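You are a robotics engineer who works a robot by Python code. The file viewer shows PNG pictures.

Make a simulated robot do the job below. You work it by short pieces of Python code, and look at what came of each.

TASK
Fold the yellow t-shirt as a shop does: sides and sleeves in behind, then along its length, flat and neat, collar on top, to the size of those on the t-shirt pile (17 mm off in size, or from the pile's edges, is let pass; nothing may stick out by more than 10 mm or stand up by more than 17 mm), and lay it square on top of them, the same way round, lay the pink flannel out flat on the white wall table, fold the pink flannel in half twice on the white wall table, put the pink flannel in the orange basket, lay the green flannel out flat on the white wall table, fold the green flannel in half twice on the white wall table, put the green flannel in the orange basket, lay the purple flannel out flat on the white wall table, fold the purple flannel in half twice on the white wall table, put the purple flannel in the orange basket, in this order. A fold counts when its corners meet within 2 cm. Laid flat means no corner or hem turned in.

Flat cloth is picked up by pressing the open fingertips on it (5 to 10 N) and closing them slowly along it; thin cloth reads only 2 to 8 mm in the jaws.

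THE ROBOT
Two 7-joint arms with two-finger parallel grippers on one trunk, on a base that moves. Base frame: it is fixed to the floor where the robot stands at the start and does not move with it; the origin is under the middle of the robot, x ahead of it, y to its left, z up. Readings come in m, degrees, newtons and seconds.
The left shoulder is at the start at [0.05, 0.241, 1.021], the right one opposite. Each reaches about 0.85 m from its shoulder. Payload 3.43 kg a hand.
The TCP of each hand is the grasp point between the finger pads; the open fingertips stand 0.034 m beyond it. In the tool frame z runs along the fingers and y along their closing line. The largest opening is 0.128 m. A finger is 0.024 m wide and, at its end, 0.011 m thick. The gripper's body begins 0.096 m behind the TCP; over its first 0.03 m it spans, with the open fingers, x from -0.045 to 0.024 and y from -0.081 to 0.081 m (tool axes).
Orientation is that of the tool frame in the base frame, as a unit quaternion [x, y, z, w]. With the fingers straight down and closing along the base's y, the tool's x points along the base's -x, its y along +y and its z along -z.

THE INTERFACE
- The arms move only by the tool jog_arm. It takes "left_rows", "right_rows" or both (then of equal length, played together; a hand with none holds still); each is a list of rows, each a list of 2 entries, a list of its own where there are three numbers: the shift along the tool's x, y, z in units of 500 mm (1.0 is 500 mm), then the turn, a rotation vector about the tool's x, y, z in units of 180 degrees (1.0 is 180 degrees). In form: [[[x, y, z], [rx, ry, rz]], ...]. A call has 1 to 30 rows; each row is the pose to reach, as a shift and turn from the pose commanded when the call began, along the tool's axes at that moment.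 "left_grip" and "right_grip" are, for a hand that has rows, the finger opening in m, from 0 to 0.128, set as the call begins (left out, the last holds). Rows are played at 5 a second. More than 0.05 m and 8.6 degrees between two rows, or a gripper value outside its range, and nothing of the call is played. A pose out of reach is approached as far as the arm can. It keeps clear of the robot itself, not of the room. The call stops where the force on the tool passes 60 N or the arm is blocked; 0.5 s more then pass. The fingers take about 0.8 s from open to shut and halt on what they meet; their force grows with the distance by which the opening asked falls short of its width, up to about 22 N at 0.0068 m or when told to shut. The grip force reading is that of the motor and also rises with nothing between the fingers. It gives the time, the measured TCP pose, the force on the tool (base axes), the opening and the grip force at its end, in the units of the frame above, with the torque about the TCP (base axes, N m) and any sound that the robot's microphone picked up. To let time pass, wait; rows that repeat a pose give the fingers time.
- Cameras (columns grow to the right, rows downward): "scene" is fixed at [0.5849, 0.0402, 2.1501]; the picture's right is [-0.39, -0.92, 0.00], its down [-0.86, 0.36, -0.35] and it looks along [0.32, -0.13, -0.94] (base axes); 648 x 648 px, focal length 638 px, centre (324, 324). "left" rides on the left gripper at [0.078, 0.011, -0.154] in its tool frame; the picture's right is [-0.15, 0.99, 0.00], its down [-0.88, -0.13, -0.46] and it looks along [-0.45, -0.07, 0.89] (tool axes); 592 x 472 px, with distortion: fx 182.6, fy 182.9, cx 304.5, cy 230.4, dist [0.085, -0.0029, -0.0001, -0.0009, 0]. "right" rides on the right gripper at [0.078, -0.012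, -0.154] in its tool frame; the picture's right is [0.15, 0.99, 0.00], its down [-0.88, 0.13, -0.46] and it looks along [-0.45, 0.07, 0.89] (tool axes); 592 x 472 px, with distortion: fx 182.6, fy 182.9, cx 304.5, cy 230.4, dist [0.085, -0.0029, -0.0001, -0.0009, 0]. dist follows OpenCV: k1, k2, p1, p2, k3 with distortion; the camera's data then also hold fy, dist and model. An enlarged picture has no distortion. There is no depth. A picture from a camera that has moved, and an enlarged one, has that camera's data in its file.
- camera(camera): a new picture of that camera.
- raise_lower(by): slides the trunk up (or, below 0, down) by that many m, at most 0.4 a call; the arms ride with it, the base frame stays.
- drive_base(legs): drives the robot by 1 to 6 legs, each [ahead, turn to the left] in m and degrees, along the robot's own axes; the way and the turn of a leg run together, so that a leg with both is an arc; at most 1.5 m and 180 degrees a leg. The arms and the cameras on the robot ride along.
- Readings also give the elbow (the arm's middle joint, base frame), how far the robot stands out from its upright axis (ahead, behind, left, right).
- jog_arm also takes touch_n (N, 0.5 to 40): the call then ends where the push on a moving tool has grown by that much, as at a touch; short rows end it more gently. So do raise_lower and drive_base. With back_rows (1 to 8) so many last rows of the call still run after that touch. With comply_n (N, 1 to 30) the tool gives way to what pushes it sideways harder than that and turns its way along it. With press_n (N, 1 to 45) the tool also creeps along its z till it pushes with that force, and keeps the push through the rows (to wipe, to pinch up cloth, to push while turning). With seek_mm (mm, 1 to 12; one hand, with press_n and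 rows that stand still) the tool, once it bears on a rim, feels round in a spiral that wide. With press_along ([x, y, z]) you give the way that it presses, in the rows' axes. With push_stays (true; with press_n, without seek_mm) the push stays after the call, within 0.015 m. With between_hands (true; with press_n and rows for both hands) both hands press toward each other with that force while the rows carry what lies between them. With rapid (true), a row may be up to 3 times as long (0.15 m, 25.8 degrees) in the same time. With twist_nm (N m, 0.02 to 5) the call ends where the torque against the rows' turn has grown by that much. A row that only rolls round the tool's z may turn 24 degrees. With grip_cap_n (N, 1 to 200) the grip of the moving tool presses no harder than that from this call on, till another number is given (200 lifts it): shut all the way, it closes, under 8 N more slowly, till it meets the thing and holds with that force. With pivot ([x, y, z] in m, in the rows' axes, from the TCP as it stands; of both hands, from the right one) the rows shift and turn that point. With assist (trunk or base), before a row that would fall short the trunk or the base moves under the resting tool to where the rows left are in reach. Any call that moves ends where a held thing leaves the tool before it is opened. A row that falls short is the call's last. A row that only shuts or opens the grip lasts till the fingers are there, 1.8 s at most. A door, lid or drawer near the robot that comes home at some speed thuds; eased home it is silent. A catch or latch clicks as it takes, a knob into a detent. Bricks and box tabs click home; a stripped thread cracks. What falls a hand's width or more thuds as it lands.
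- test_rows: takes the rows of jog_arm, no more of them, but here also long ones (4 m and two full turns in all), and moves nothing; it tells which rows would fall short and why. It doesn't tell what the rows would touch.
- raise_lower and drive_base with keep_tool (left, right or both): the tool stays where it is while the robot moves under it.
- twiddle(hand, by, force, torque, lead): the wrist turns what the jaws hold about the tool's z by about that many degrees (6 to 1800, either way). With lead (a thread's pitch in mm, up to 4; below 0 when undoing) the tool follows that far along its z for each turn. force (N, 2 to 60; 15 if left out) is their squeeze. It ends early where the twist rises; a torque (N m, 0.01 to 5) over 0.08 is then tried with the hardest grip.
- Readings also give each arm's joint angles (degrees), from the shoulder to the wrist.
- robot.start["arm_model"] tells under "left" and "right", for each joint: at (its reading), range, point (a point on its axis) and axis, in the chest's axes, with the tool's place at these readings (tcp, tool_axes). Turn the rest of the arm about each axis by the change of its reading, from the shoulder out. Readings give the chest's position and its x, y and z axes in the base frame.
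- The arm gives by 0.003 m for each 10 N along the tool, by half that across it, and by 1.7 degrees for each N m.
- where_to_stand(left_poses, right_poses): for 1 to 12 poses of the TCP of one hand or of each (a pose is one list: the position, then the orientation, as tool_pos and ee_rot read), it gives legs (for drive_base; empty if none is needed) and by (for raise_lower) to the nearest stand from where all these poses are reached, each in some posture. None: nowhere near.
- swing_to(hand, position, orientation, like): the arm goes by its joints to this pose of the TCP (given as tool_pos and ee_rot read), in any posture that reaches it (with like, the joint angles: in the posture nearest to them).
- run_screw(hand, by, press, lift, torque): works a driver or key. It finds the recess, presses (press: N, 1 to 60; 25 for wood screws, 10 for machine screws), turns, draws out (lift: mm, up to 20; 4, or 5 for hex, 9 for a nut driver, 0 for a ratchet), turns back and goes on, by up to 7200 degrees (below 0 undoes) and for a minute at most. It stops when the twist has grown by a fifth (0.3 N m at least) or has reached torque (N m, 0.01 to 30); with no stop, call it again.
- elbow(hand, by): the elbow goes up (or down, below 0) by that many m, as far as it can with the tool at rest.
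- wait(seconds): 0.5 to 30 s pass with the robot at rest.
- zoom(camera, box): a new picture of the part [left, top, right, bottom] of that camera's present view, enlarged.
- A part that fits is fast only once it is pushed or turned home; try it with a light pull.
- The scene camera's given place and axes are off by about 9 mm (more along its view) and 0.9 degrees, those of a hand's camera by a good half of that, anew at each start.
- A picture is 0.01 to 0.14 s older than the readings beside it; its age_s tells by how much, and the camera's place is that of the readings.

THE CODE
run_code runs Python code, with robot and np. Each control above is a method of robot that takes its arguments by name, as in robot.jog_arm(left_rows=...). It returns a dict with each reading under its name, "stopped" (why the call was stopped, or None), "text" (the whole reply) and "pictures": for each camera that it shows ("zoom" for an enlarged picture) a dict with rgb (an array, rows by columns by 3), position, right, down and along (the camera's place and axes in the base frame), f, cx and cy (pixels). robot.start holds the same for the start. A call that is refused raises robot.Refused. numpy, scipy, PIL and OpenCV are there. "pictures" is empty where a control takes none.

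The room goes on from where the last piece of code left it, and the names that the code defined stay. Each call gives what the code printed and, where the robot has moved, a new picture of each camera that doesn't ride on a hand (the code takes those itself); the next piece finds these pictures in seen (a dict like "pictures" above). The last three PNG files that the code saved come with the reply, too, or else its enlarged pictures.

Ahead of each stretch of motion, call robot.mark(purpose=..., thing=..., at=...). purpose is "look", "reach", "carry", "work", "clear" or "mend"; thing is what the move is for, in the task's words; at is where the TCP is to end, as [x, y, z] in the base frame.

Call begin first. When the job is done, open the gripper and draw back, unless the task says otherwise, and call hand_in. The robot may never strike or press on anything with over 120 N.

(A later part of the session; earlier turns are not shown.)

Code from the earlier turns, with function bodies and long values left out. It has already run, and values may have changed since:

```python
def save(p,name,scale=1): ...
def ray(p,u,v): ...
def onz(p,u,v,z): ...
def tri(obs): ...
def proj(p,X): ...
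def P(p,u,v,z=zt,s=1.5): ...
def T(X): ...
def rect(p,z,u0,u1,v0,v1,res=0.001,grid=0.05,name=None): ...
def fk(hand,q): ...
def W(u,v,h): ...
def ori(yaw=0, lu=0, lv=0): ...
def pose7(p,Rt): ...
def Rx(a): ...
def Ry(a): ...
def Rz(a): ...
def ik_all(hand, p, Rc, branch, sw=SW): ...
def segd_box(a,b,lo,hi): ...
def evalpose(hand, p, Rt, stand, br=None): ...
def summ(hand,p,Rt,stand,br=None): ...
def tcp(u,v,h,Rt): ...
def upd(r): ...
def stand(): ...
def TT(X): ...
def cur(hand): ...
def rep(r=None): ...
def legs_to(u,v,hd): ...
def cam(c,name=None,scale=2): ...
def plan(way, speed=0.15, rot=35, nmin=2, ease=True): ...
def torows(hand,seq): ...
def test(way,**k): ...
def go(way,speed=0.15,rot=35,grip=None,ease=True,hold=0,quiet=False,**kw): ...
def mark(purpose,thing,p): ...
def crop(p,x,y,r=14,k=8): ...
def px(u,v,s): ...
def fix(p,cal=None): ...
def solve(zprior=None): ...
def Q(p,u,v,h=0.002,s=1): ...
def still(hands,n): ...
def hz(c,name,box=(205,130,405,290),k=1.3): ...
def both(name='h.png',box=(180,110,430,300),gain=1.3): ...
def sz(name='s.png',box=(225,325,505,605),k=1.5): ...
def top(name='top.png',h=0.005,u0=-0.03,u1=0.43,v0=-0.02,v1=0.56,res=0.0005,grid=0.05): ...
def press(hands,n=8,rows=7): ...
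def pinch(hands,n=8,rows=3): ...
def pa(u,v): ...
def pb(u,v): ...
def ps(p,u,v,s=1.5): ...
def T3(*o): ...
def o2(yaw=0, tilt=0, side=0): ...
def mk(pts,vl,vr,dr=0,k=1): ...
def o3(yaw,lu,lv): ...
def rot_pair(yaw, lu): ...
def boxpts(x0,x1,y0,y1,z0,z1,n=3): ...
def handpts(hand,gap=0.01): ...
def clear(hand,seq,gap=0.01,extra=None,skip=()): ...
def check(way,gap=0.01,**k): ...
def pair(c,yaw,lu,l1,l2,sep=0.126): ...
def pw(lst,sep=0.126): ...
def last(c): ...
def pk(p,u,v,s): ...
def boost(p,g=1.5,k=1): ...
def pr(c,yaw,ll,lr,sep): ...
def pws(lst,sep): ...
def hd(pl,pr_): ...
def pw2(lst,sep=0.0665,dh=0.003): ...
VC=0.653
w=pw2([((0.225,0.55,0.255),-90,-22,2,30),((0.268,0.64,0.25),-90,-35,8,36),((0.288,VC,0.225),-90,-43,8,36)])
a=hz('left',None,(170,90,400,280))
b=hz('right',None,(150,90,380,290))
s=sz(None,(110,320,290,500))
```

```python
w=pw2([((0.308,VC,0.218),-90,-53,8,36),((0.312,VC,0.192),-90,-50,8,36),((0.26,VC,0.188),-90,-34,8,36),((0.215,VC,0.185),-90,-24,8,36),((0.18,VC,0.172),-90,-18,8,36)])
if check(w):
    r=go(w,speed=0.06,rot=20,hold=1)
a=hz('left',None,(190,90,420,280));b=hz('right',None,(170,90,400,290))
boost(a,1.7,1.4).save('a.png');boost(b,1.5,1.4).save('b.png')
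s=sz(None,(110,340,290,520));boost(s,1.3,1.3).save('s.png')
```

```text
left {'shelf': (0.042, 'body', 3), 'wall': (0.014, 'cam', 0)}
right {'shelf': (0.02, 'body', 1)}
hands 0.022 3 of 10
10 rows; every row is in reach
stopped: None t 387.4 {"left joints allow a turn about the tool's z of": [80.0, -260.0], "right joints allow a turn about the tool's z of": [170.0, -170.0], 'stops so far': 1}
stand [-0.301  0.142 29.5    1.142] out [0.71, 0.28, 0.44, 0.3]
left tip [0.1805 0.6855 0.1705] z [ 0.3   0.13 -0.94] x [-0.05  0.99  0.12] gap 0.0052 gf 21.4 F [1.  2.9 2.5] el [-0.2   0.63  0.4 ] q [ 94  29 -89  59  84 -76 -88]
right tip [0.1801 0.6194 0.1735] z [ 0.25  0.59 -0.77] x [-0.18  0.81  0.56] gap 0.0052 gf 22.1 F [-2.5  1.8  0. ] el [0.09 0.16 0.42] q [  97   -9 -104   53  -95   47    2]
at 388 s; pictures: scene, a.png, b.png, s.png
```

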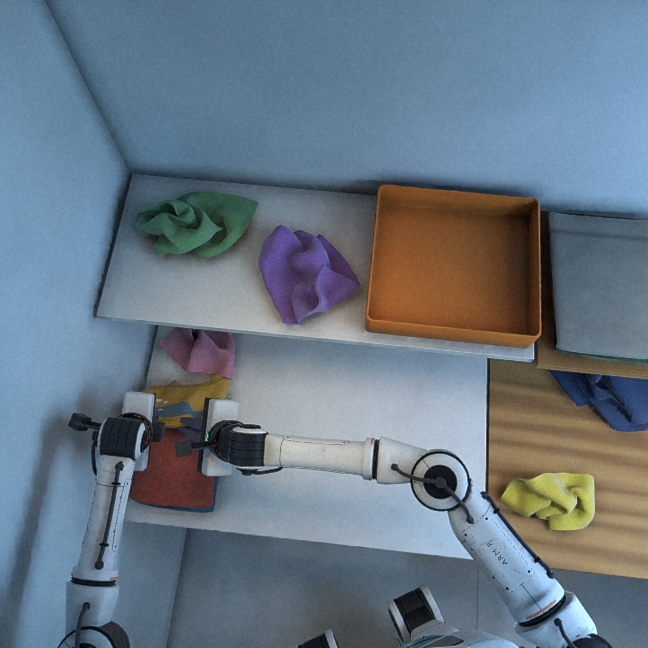

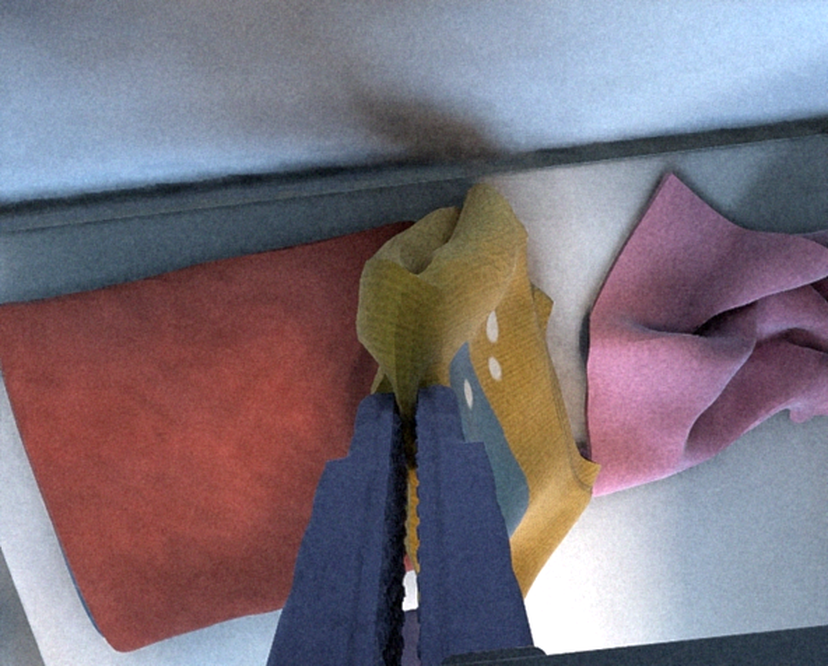

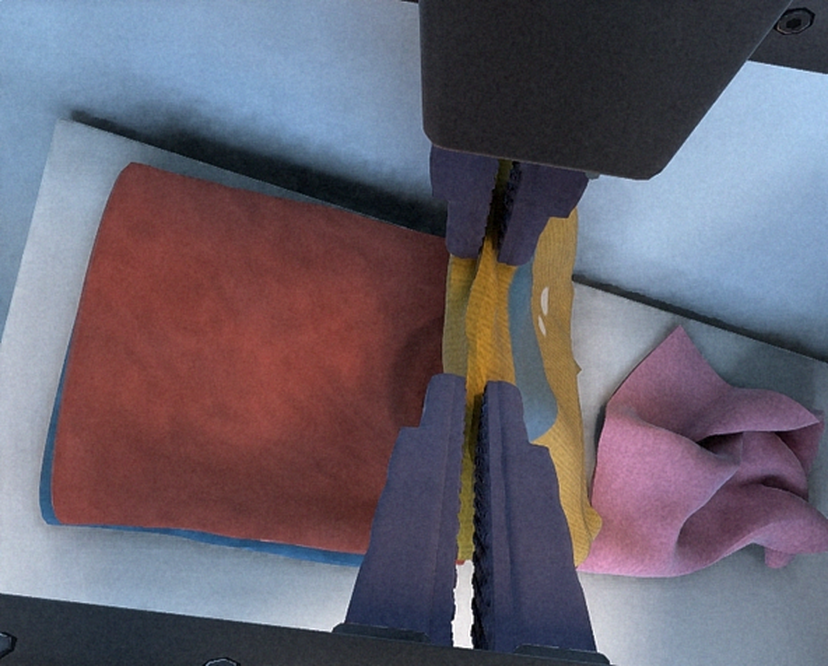

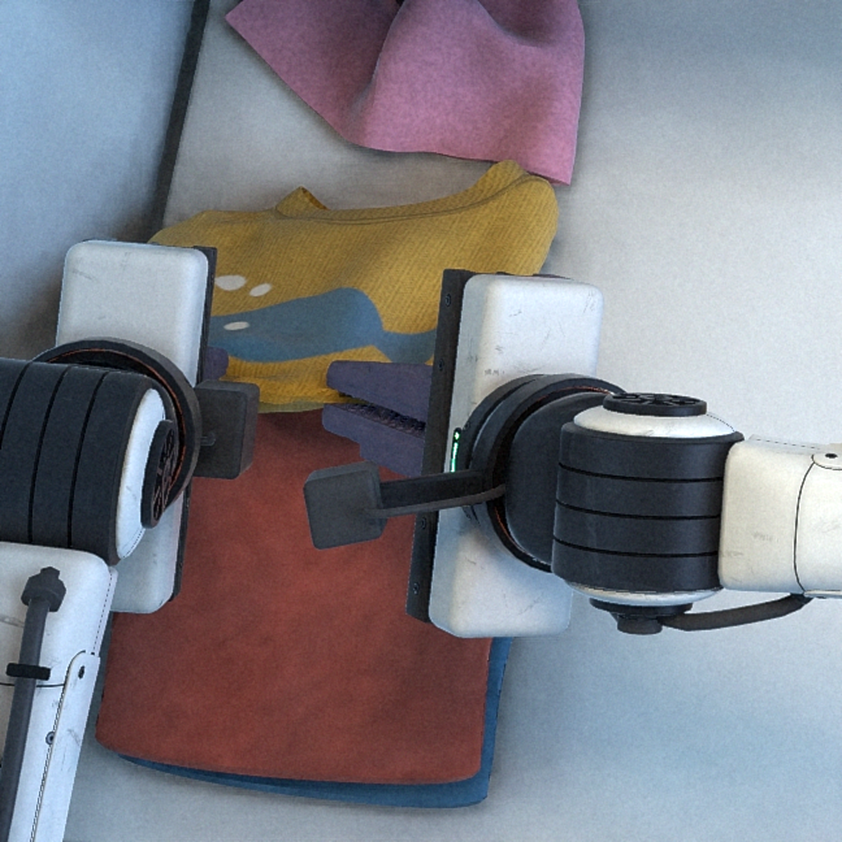

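```python
w=pw2([((0.125,VC,0.132),-90,-12,8,36),((0.088,VC,0.097),-90,-6,8,36),((0.066,VC,0.074),-90,-2,8,36)])
if check(w):
    r=go(w,speed=0.06,rot=20,hold=1)
a=hz('left',None,(230,90,480,280));b=hz('right',None,(230,90,480,290))
boost(a,1.7,1.4).save('a.png');boost(b,1.5,1.4).save('b.png')
p,_=top('top.png',0.045,-0.02,0.34,0.5,0.82,res=0.0004)
```

```text
left {'wall': (0.014, 'cam', 0)}
right {}
hands 0.022 7 of 8
8 rows; every row is in reach
stopped: None t 391.1 {"left joints allow a turn about the tool's z of": [80.0, -260.0], "right joints allow a turn about the tool's z of": [160.0, -180.0], 'stops so far': 1}
stand [-0.301  0.142 29.5    1.142] out [0.64, 0.28, 0.48, 0.3]
left tip [0.0662 0.6863 0.0723] z [ 0.04  0.15 -0.99] x [-0.    0.99  0.15] gap 0.005 gf 22.2 F [0.5 2.1 3.9] el [-0.24  0.66  0.37] q [ 88  38 -95  73  82 -82 -84]
right tip [0.067  0.6201 0.0751] z [ 0.03  0.59 -0.81] x [-0.03  0.81  0.58] gap 0.005 gf 22.2 F [-3.   0.  -2.1] el [0.08 0.17 0.36] q [  87  -11 -105   59  -96   42   14]
at 391 s; pictures: scene, a.png, b.png, top.png
```

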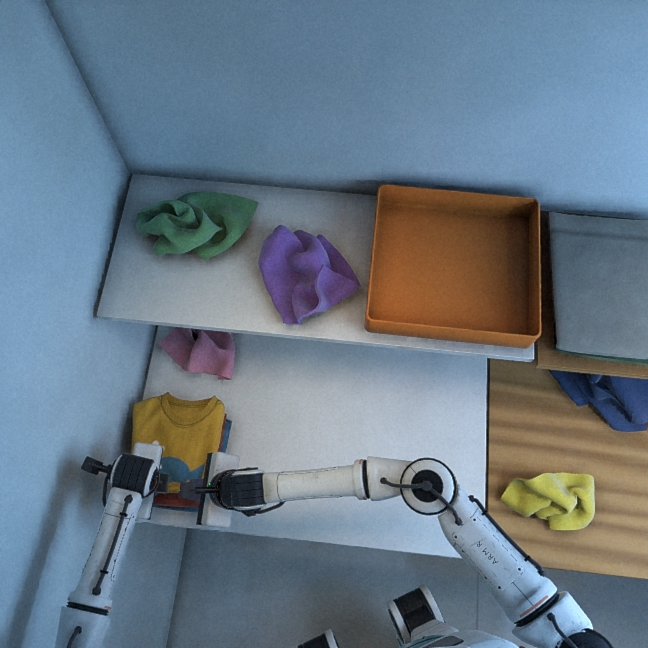

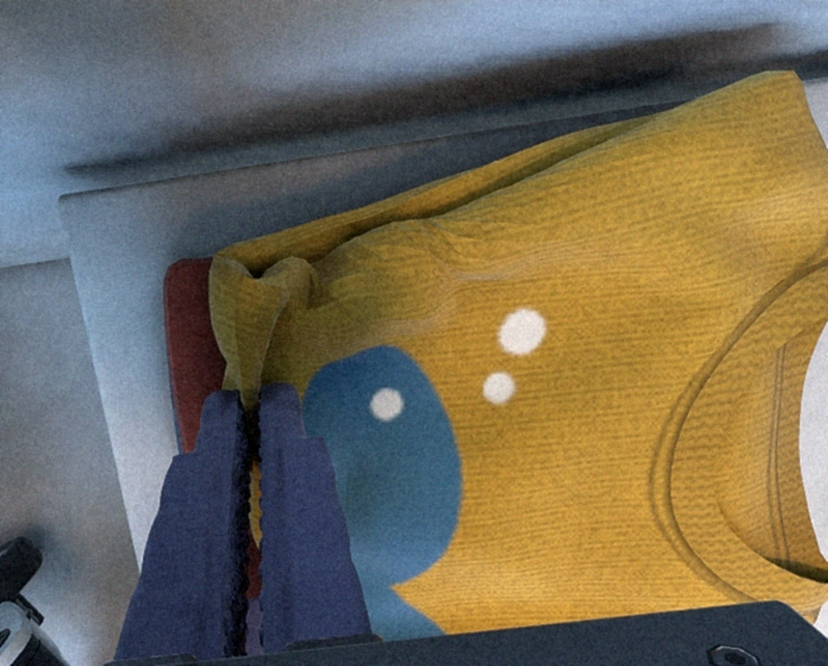

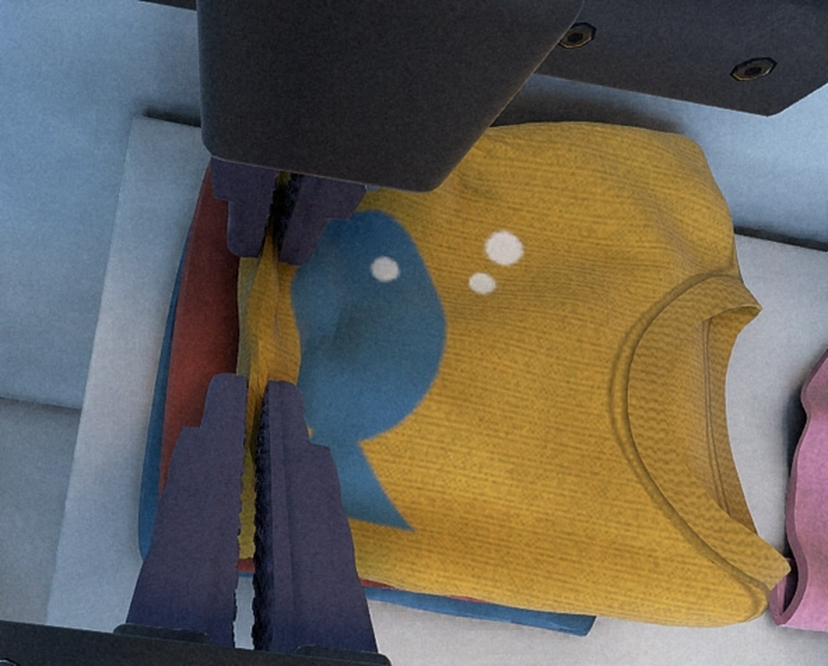

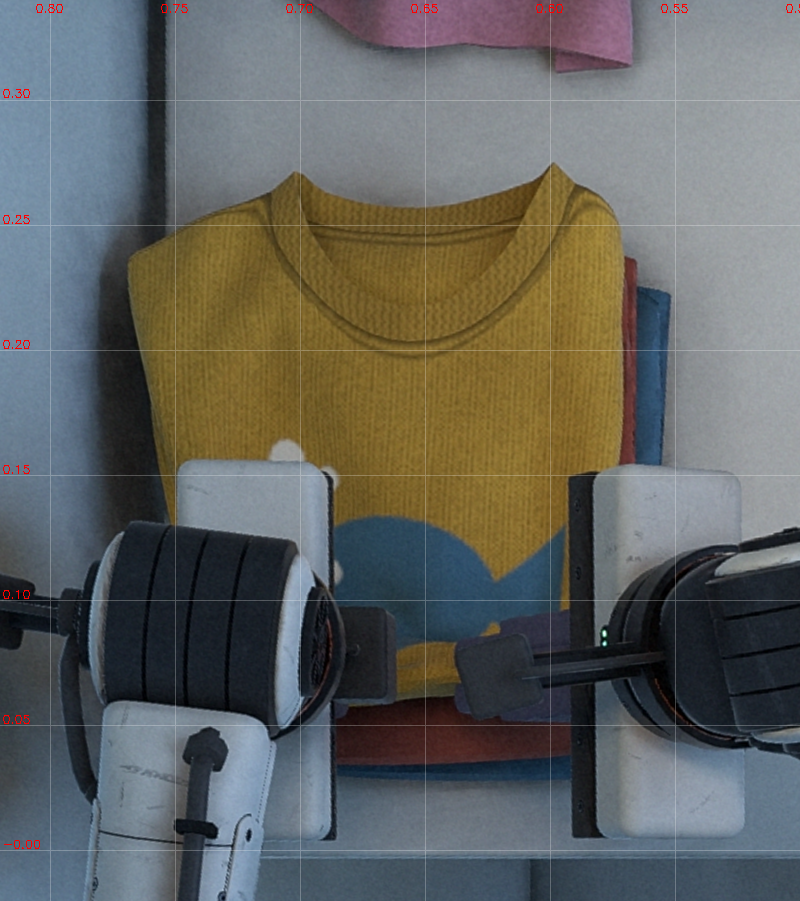

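```python
def pw3(lst,sep=0.0665,dh=0.003):
    L=[];R_=[]
    for c,yaw,lu,th,l1,l2 in lst:
        M=Ry(np.radians(lu))@Rz(np.radians(yaw));t=np.radians(th)
        d=M@np.array([sep/2*np.cos(t),0,-sep/2*np.sin(t)+dh/2])
        L.append((np.array(c)-d,M@ori(0,l1,0)));R_.append((np.array(c)+d,M@ori(0,l2,0)))
    return {'left':L,'right':R_}
upl=[((0.12,0.65,0.135),-90,-10,1,7,37),((0.18,0.64,0.195),-90,-20,4,4,40),((0.235,0.628,0.255),-90,-32,8,0,44)]
catch=[((0.285,0.628,0.235),-90,-52,8,0,44),((0.308,0.628,0.21),-90,-57,8,0,44),((0.312,0.628,0.187),-90,-54,8,0,44),((0.26,0.628,0.185),-90,-38,8,0,44),((0.215,0.63,0.183),-90,-26,8,0,44),((0.18,0.632,0.171),-90,-19,7,1,44)]
lay=[((0.125,0.64,0.132),-90,-12,5,4,42),((0.088,0.647,0.097),-90,-6,2,6,39),((0.066,VC,0.074),-90,-2,0,8,36)]
check(pw3(upl));check(pw3(upl+catch));check(pw3(upl+catch+lay))
```

```text
left {'wall': (0.014, 'cam', 9)}
right {'shelf': (0.044, 'body', 10)}
hands 0.021 0 of 11
11 rows; every row is in reach
left {'wall': (0.012, 'cam', 18)}
right {'shelf': (0.023, 'body', 12)}
hands 0.021 0 of 21
21 rows; every row is in reach
left {'wall': (0.013, 'cam', 18)}
right {'shelf': (0.022, 'body', 12)}
hands 0.021 0 of 26
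26 rows; every row is in reach
at 391 s; pictures: scene
```

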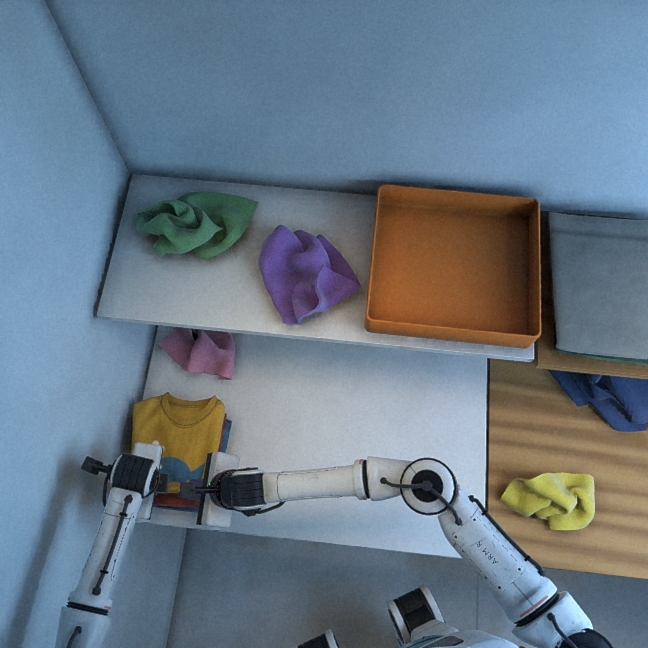

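```python
mark('mend','yellow t-shirt',(0.058,0.653,0.062))
r=go(pw3(upl),speed=0.1,rot=25,hold=3)
a=hz('left',None,(170,90,400,280));b=hz('right',None,(150,90,400,300))
boost(a,1.7,1.4).save('a.png');boost(b,1.5,1.4).save('b.png')
s=sz(None,(110,330,290,510));boost(s,1.3,1.3).save('s.png')
```

```text
stopped: None t 394.8 {'left_mean force': [1.27, 3.35, -0.39], 'right_mean force': [-2.04, 2.78, -1.0], "left joints allow a turn about the tool's z of": [80.0, -260.0], "right joints allow a turn about the tool's z of": [200.0, -180.0], 'stops so far': 1}
stand [-0.301  0.142 29.5    1.143] out [0.74, 0.28, 0.44, 0.31]
left tip [0.2331 0.6617 0.2578] z [ 0.53  0.   -0.85] x [-0.01  1.    0.  ] gap 0.0049 gf 22.0 F [-0.5  3.3  0. ] el [-0.2   0.63  0.42] q [ 97  29 -82  56  90 -71 -92]
right tip [0.2367 0.594  0.2519] z [ 0.38  0.7  -0.61] x [-0.37  0.72  0.59] gap 0.0049 gf 21.6 F [-2.8  1.6 -1.2] el [0.12 0.11 0.46] q [ 104    3 -107   68 -110   39   10]
at 396 s; pictures: scene, a.png, b.png, s.png
```

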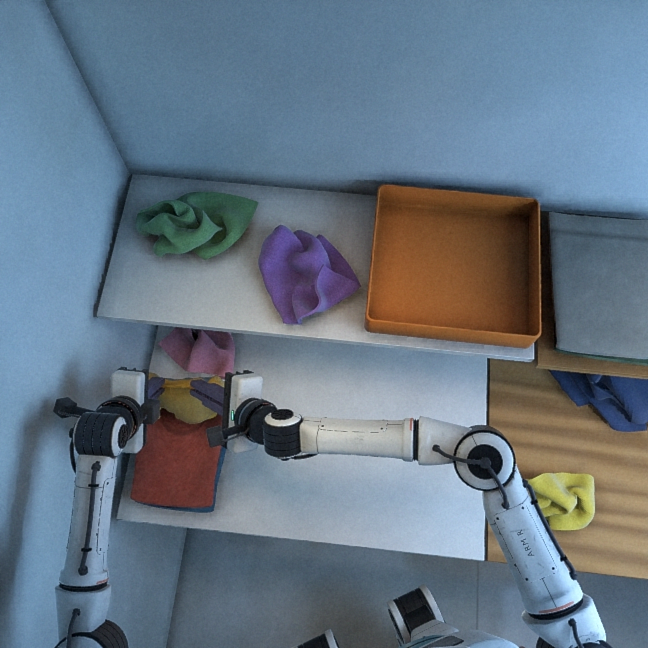

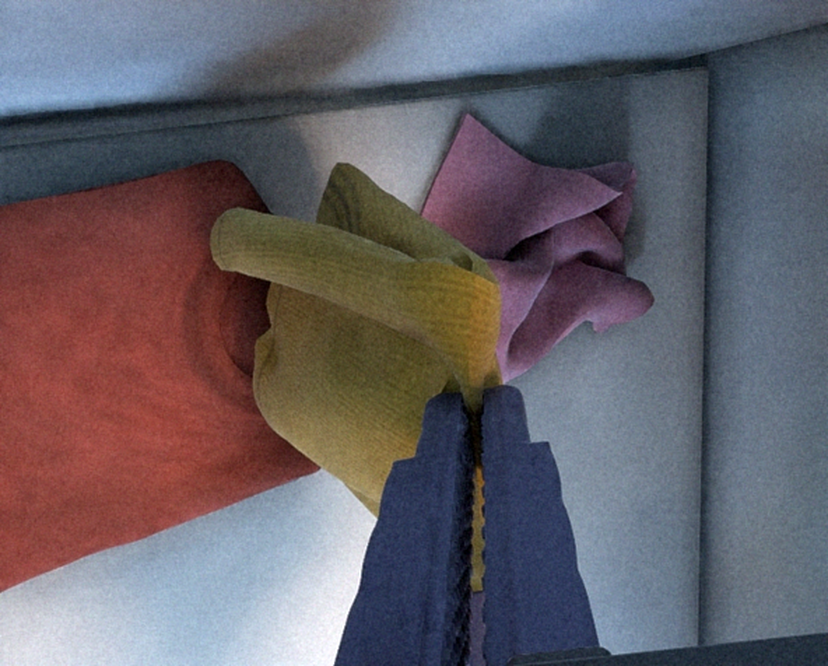

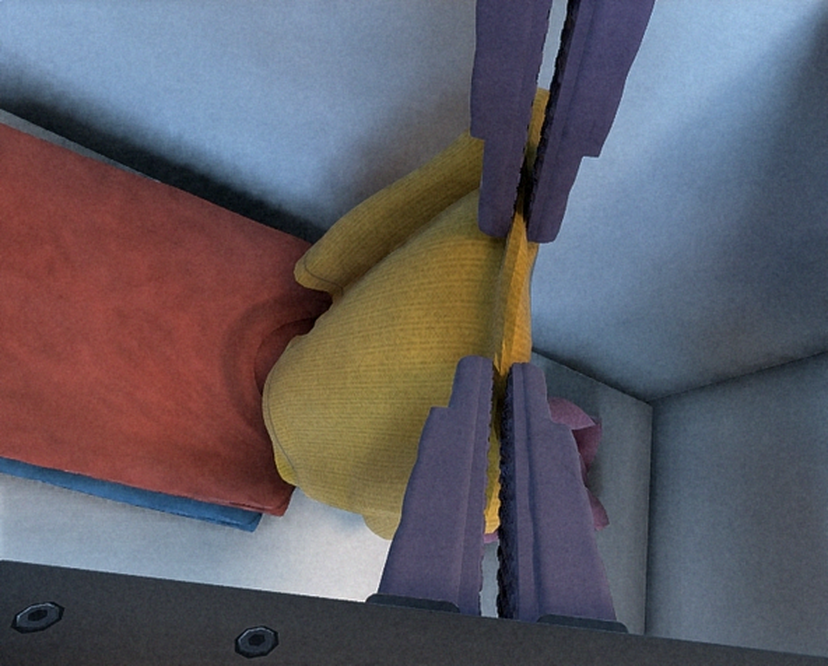

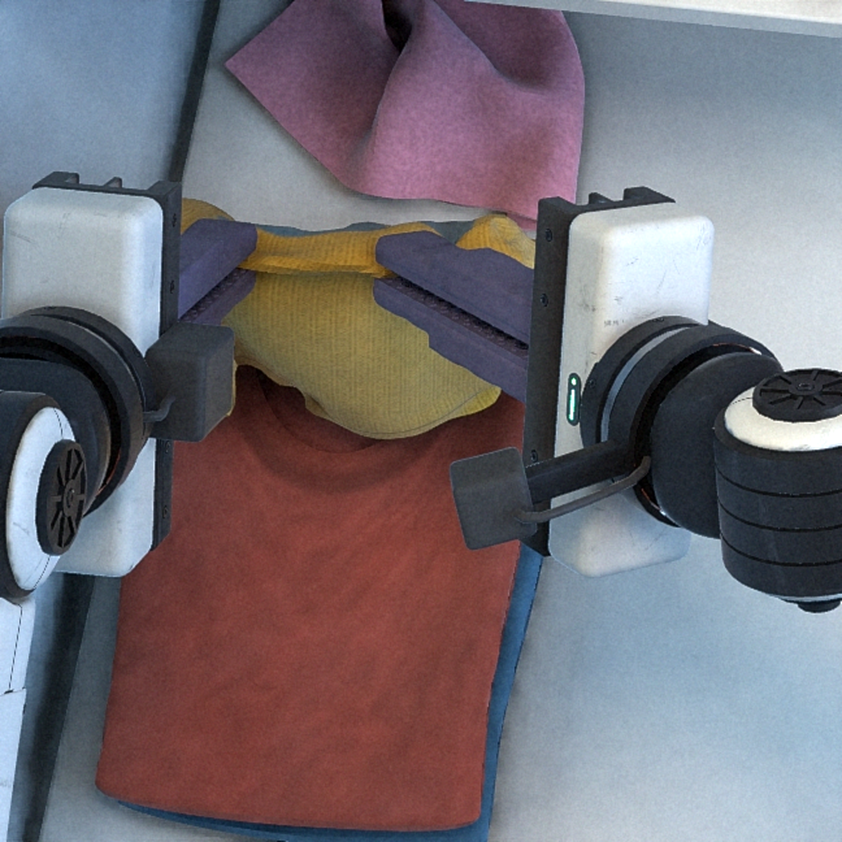

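```python
for xy,h in [((342,164),0.07),((318,215),0.07),((228,210),0.08),((212,245),0.08),((228,270),0.08),((270,290),0.075),((255,375),0.07)]: print('L',xy,np.round(Q(a,*xy,h,1.4),3))
for xy,h in [((378,538),0.06),((364,520),0.06),((285,480),0.06),((263,400),0.07),((300,338),0.07),((297,270),0.08)]: print('R',xy,np.round(Q(b,*xy,h,1.4),3))
print(T3(pk(a,226,270,1.4),pk(b,299,284,1.4)))
```

```text
L (342, 164) [0.277 0.74  0.07 ]
L (318, 215) [0.259 0.719 0.07 ]
L (228, 210) [0.215 0.728 0.08 ]
L (212, 245) [0.203 0.715 0.08 ]
L (228, 270) [0.207 0.703 0.08 ]
L (270, 290) [0.225 0.69  0.075]
L (255, 375) [0.207 0.65  0.07 ]
R (378, 538) [0.292 0.564 0.06 ]
R (364, 520) [0.28  0.573 0.06 ]
R (285, 480) [0.228 0.587 0.06 ]
R (263, 400) [0.204 0.626 0.07 ]
R (300, 338) [0.216 0.669 0.07 ]
R (297, 270) [0.203 0.705 0.08 ]
(array([0.2081, 0.7022, 0.07  ]), [0.0001, 0.0001])
at 396 s; pictures: none, as the robot has not moved
```

```python
r=go(pw3(catch+lay),speed=0.07,rot=22,hold=1)
a=hz('left',None,(230,90,480,280));b=hz('right',None,(230,90,480,290))
boost(a,1.7,1.4).save('a.png');boost(b,1.5,1.4).save('b.png')
p,_=top('top.png',0.045,-0.02,0.34,0.5,0.82,res=0.0004)
```

```text
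stopped: None t 404.1 {"left joints allow a turn about the tool's z of": [80.0, -260.0], "right joints allow a turn about the tool's z of": [160.0, -180.0], 'stops so far': 1}
stand [-0.301  0.142 29.5    1.139] out [0.64, 0.28, 0.48, 0.3]
left tip [0.0671 0.6874 0.072 ] z [ 0.03  0.14 -0.99] x [-0.    0.99  0.14] gap 0.0043 gf 22.3 F [0.8 1.6 4.1] el [-0.24  0.65  0.38] q [ 89  38 -97  72  83 -82 -84]
right tip [0.0653 0.6197 0.0752] z [ 0.03  0.59 -0.81] x [-0.02  0.81  0.59] gap 0.0045 gf 21.9 F [-2.7  2.4 -0.5] el [0.09 0.17 0.36] q [  88  -10 -105   60  -95   41   14]
at 404 s; pictures: scene, a.png, b.png, top.png
```

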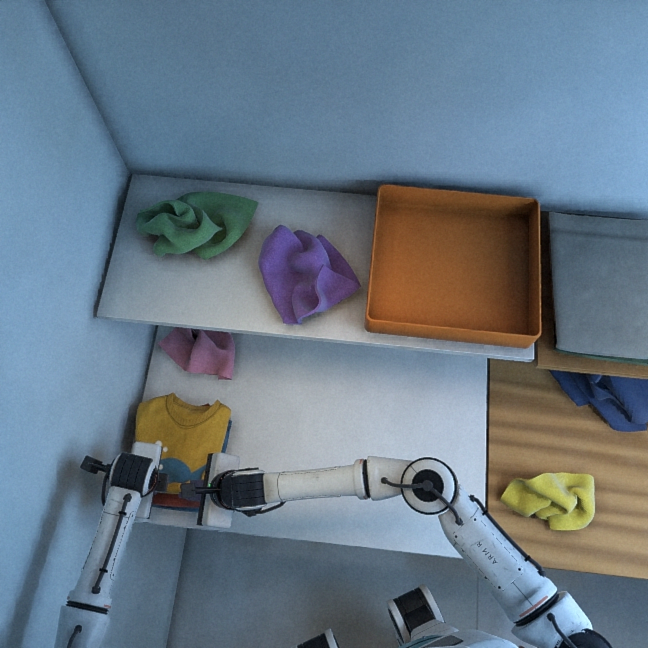

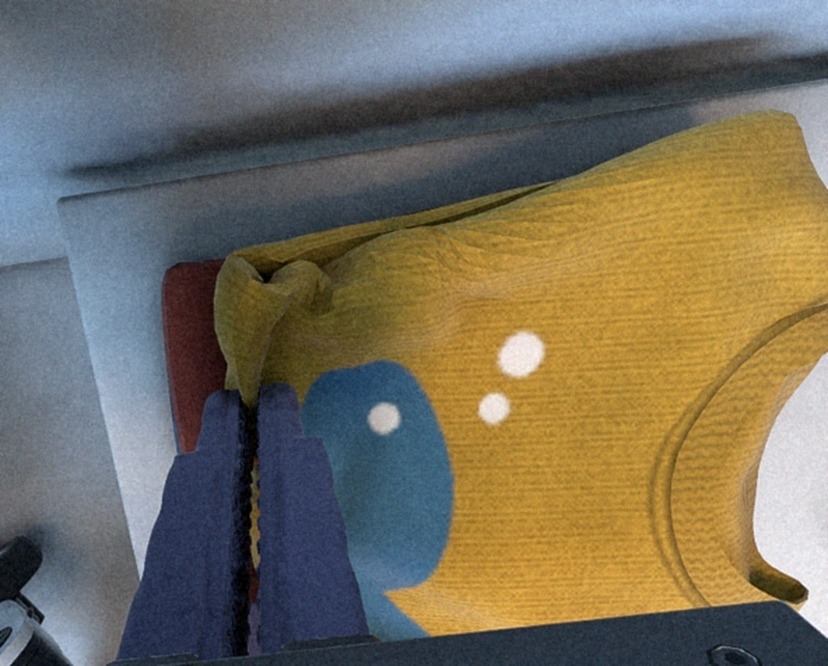

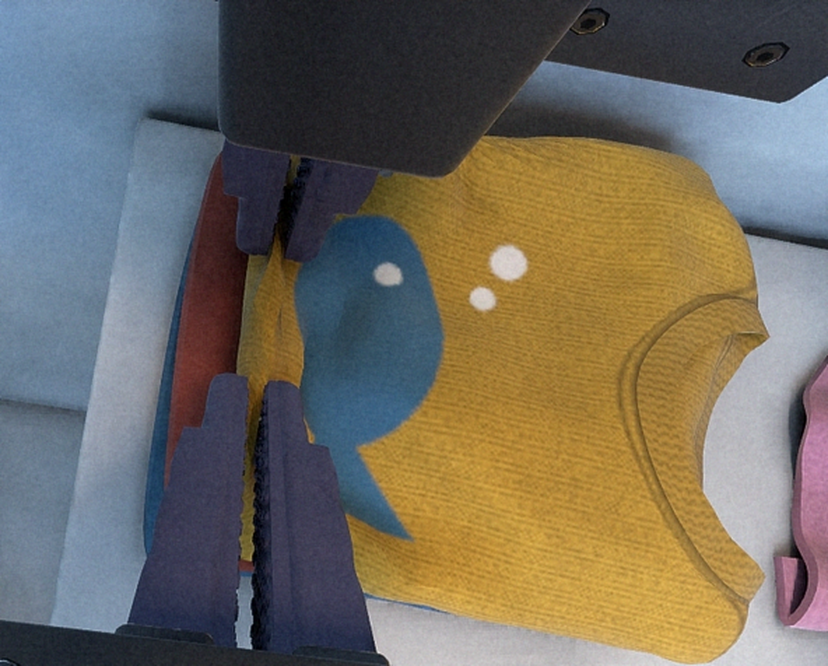

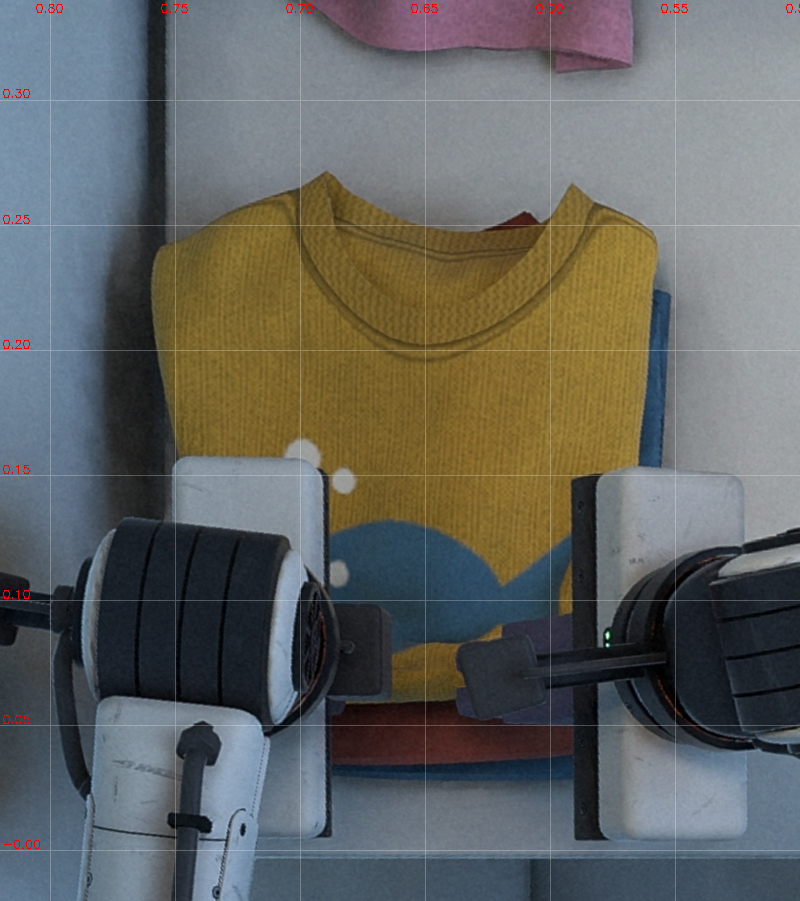

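```python
w=pw3([((0.12,0.648,0.135),-90,-10,0,7,36),((0.175,0.635,0.2),-90,-16,0,5,34),((0.2,0.58,0.26),-90,-18,0,0,29),((0.2,0.42,0.25),-90,-16,0,-5,24),((0.208,0.34,0.225),-90,-16,0,-5,24),((0.213,0.335,0.204),-90,-16,0,-5,24),((0.172,0.335,0.199),-90,-10,0,-5,24),((0.167,0.335,0.157),-90,-8,0,-5,24)])
if check(w):
    mark('mend','yellow t-shirt',(0.055,0.335,0.036))
    r=go(w,speed=[0.1,0.1,0.12,0.14,0.1,0.05,0.05,0.06],rot=25)
a=hz('left',None,(200,90,400,280));b=hz('right',None,(200,90,400,290))
boost(a,1.6,1.4).save('a.png');boost(b,1.4,1.4).save('b.png')
s=sz(None,(240,370,420,550));boost(s,1.3,1.3).save('s.png')
```

```text
left {'wall': (0.014, 'cam', 0)}
right {}
hands 0.022 0 of 23
23 rows; every row is in reach
stopped: None t 412.2 {"left joints allow a turn about the tool's z of": [110.0, -230.0], "right joints allow a turn about the tool's z of": [160.0, -180.0], 'stops so far': 1}
stand [-0.301  0.142 29.5    1.142] out [0.58, 0.28, 0.33, 0.5]
left tip [0.1662 0.3682 0.156 ] z [ 0.14 -0.09 -0.99] x [ 0.01  1.   -0.09] gap 0.0041 gf 22.4 F [0.3 2.9 4.2] el [-0.12  0.55  0.41] q [ 94   9 -89  75  93 -83 -54]
right tip [0.1663 0.3029 0.1586] z [ 0.13  0.41 -0.9 ] x [-0.06  0.91  0.4 ] gap 0.0045 gf 22.3 F [-3.1  0.2  2.1] el [ 0.16 -0.1   0.45] q [ 108   43 -108  115  -93   57   12]
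at 412 s; pictures: scene, a.png, b.png, s.png
```

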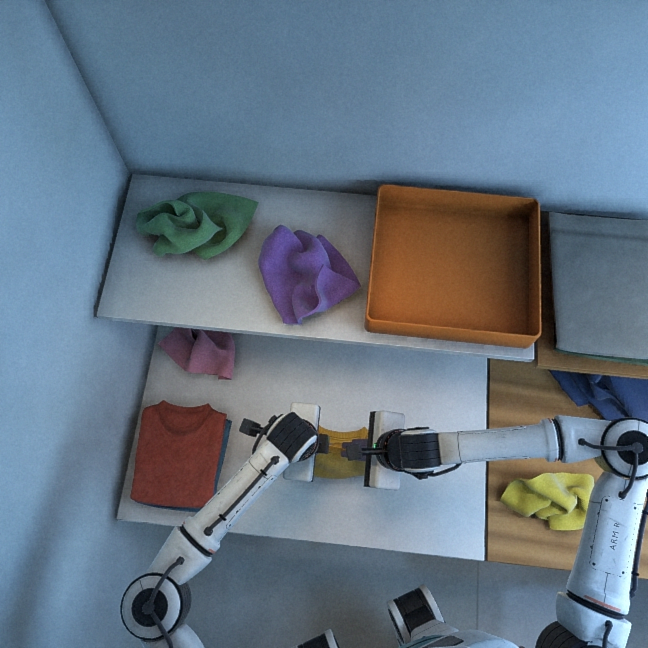

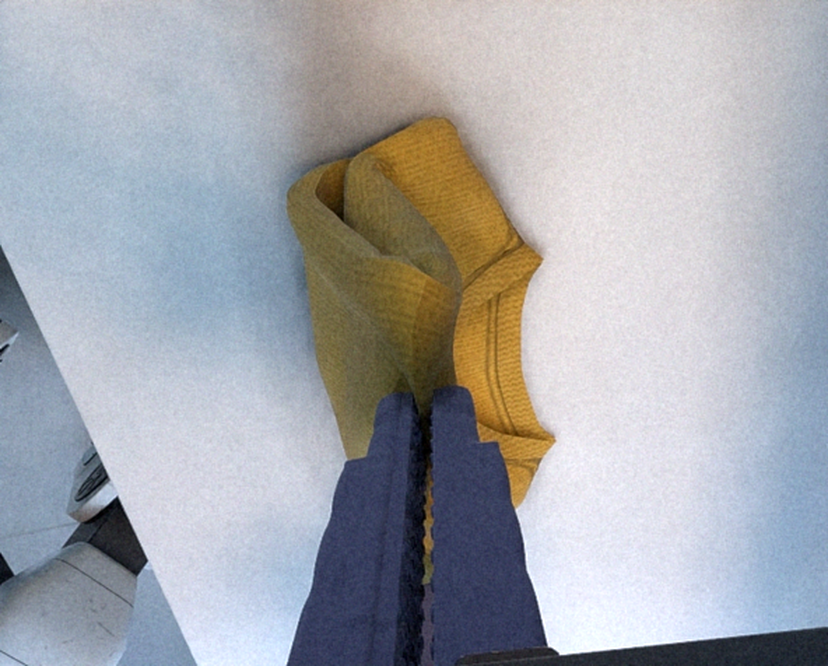

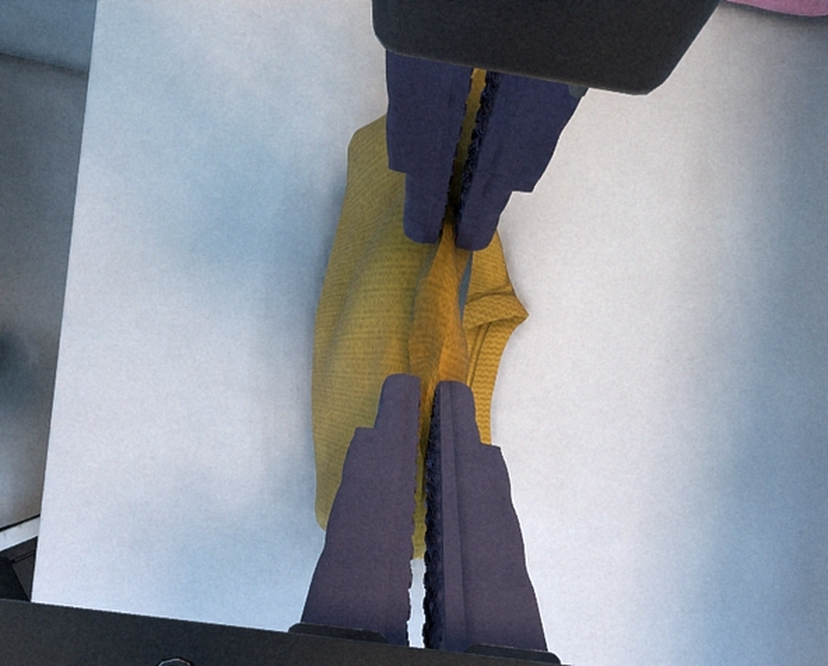

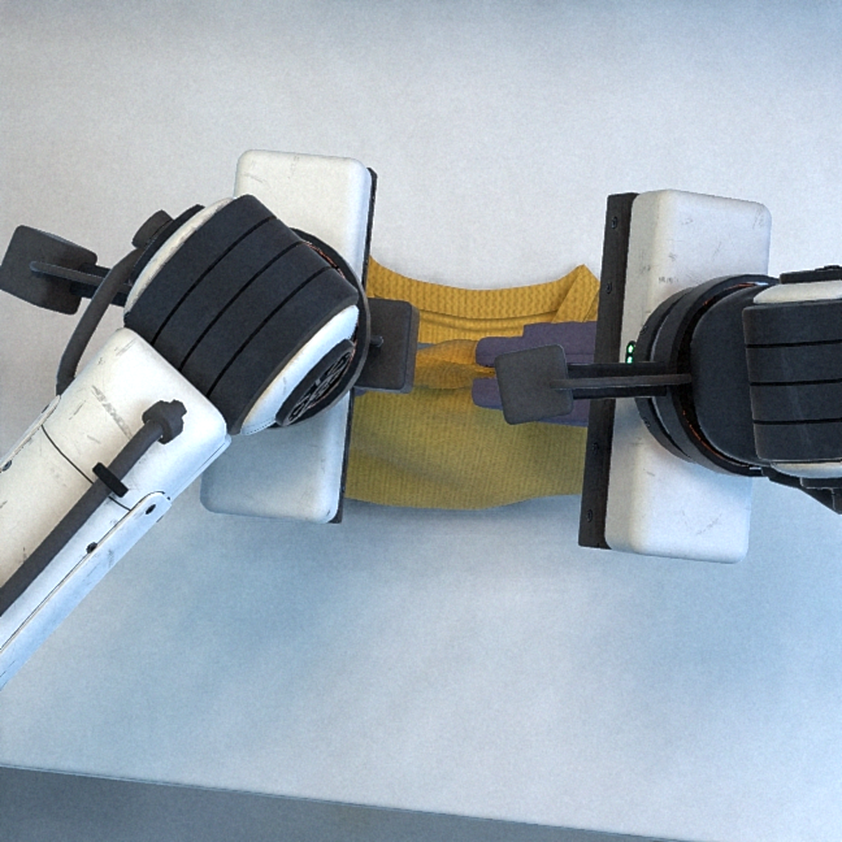

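```python
s['who']='scene'
print(np.round(Q(s,583,266,0.005,1.3),3),np.round(Q(a,542,260,0.005,1.4),3),np.round(Q(a,440,118,0.008,1.4),3))
w=pw3([((0.138,0.335,0.116),-90,-4,0,-5,24),((0.097,0.335,0.073),-90,0,0,-5,24),((0.06,0.335,0.038),-90,0,0,-5,24)])
r=go(w,speed=0.08,quiet=True)
r=go(pw3([((0.054,0.335,0.04),-90,0,0,-5,24)]),speed=0.02,grip={'left':0.042,'right':0.042},hold=2,quiet=True)
w={'left':[((0.058,0.38,0.078),ori(-90,0,8)),((0.13,0.44,0.1),ori(-90,0,14))],'right':[((0.058,0.285,0.078),ori(-90,0,-22)),((0.13,0.25,0.1),ori(-90,0,-15))]}
if check(w,gap=0.042): r=go(w,speed=0.12)
a=hz('left',None,(200,80,460,300));b=hz('right',None,(200,30,460,260))
boost(a,1.5,1.4).save('a.png');boost(b,1.4,1.4).save('b.png')
p,_=top('top.png',0.01,-0.03,0.33,0.15,0.55)
```

```text
[0.248 0.267 0.005] [0.245 0.372 0.005] [0.202 0.441 0.008]
left {}
right {}
hands 0.029 0 of 7
7 rows; every row is in reach
stopped: None t 419.0 {"left joints allow a turn about the tool's z of": [100.0, -260.0], "right joints allow a turn about the tool's z of": [160.0, -180.0], 'stops so far': 1}
stand [-0.301  0.142 29.5    1.143] out [0.62, 0.28, 0.38, 0.52]
left tip [0.1297 0.4397 0.1   ] z [-0.   -0.24 -0.97] x [ 0.    0.97 -0.24] gap 0.0421 gf 0.0 F [-0.1  3.9  3.6] el [-0.16  0.59  0.37] q [ 87  19 -89  70 100 -84 -70]
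right tip [0.13   0.2496 0.0998] z [-0.    0.27 -0.96] x [-0.01  0.96  0.27] gap 0.0425 gf 0.1 F [-3.4  0.7  0.5] el [ 0.16 -0.11  0.43] q [ 104   45 -111  118  -89   60   10]
at 419 s; pictures: scene, a.png, b.png, top.png
```

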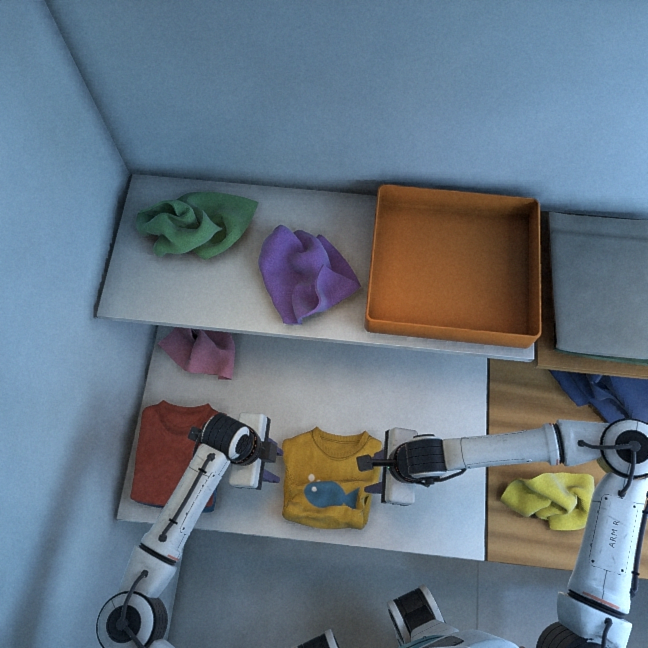

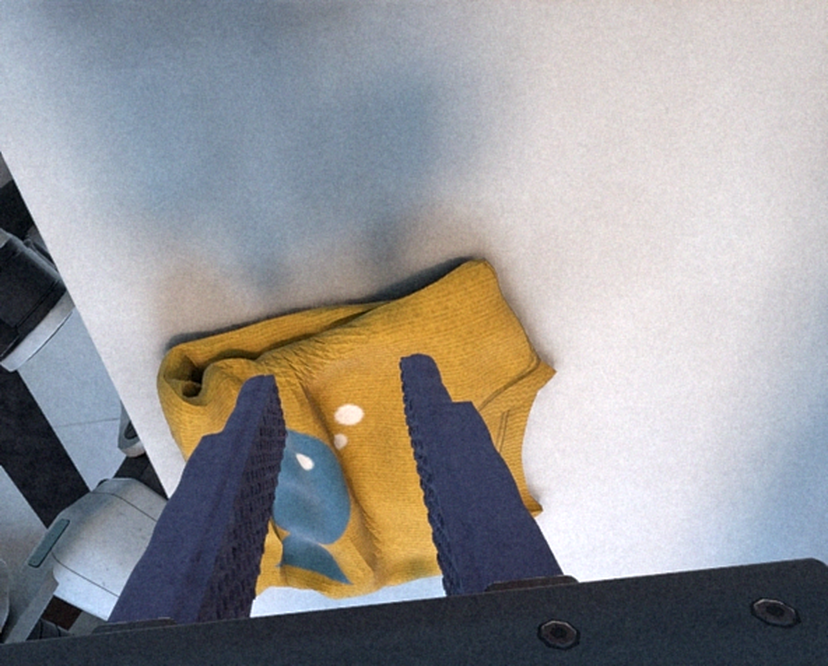

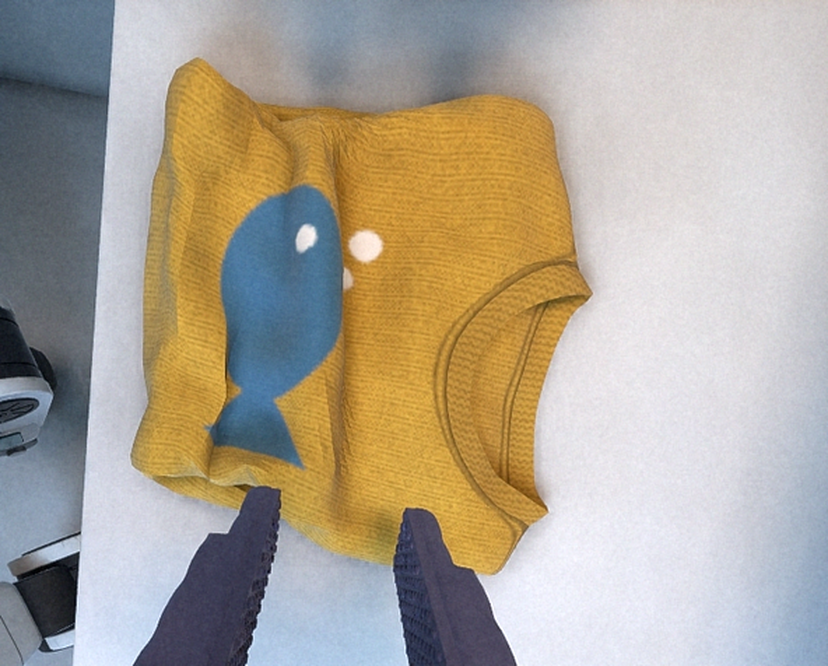

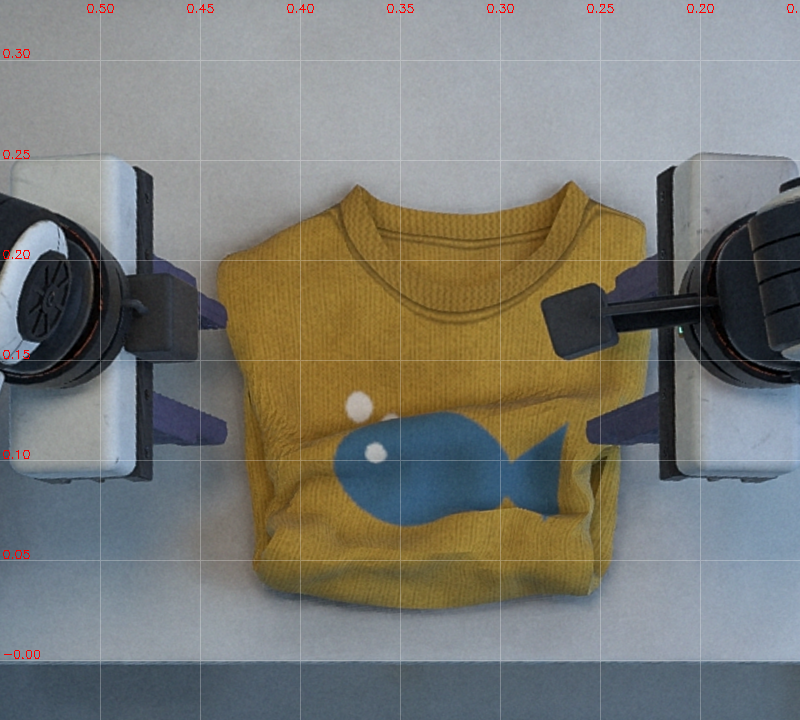

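```python
print('bubble',T3(pk(a,349,414,1.4),pk(b,366,245,1.4)))
print('eye',T3(pk(a,305,461,1.4),pk(b,307,238,1.4)))
print('tipL',T3(pk(a,555,372,1.4),pk(b,591,294,1.4)))
print('tipR',T3(pk(a,542,512,1.4),pk(b,548,511,1.4)))
print('neckL',T3(pk(a,537,362,1.4),pk(b,577,259,1.4)))
a2=hz('left',None,(290,130,380,220));boost(a2,1.6,1.4).save('a.png')
b2=hz('right',None,(280,170,380,260));boost(b2,1.5,1.4).save('b.png')
```

```text
bubble (array([0.1252, 0.3715, 0.018 ]), [0.0002, 0.0002])
eye (array([0.1002, 0.3624, 0.041 ]), [0.0001, 0.0001])
tipL (array([0.2372, 0.3719, 0.005 ]), [0.0006, 0.0006])
tipR (array([0.2382, 0.2654, 0.009 ]), [0.0008, 0.0008])
neckL (array([0.2249, 0.384 , 0.0109]), [0.0003, 0.0003])
at 419 s; pictures: a.png, b.png
```

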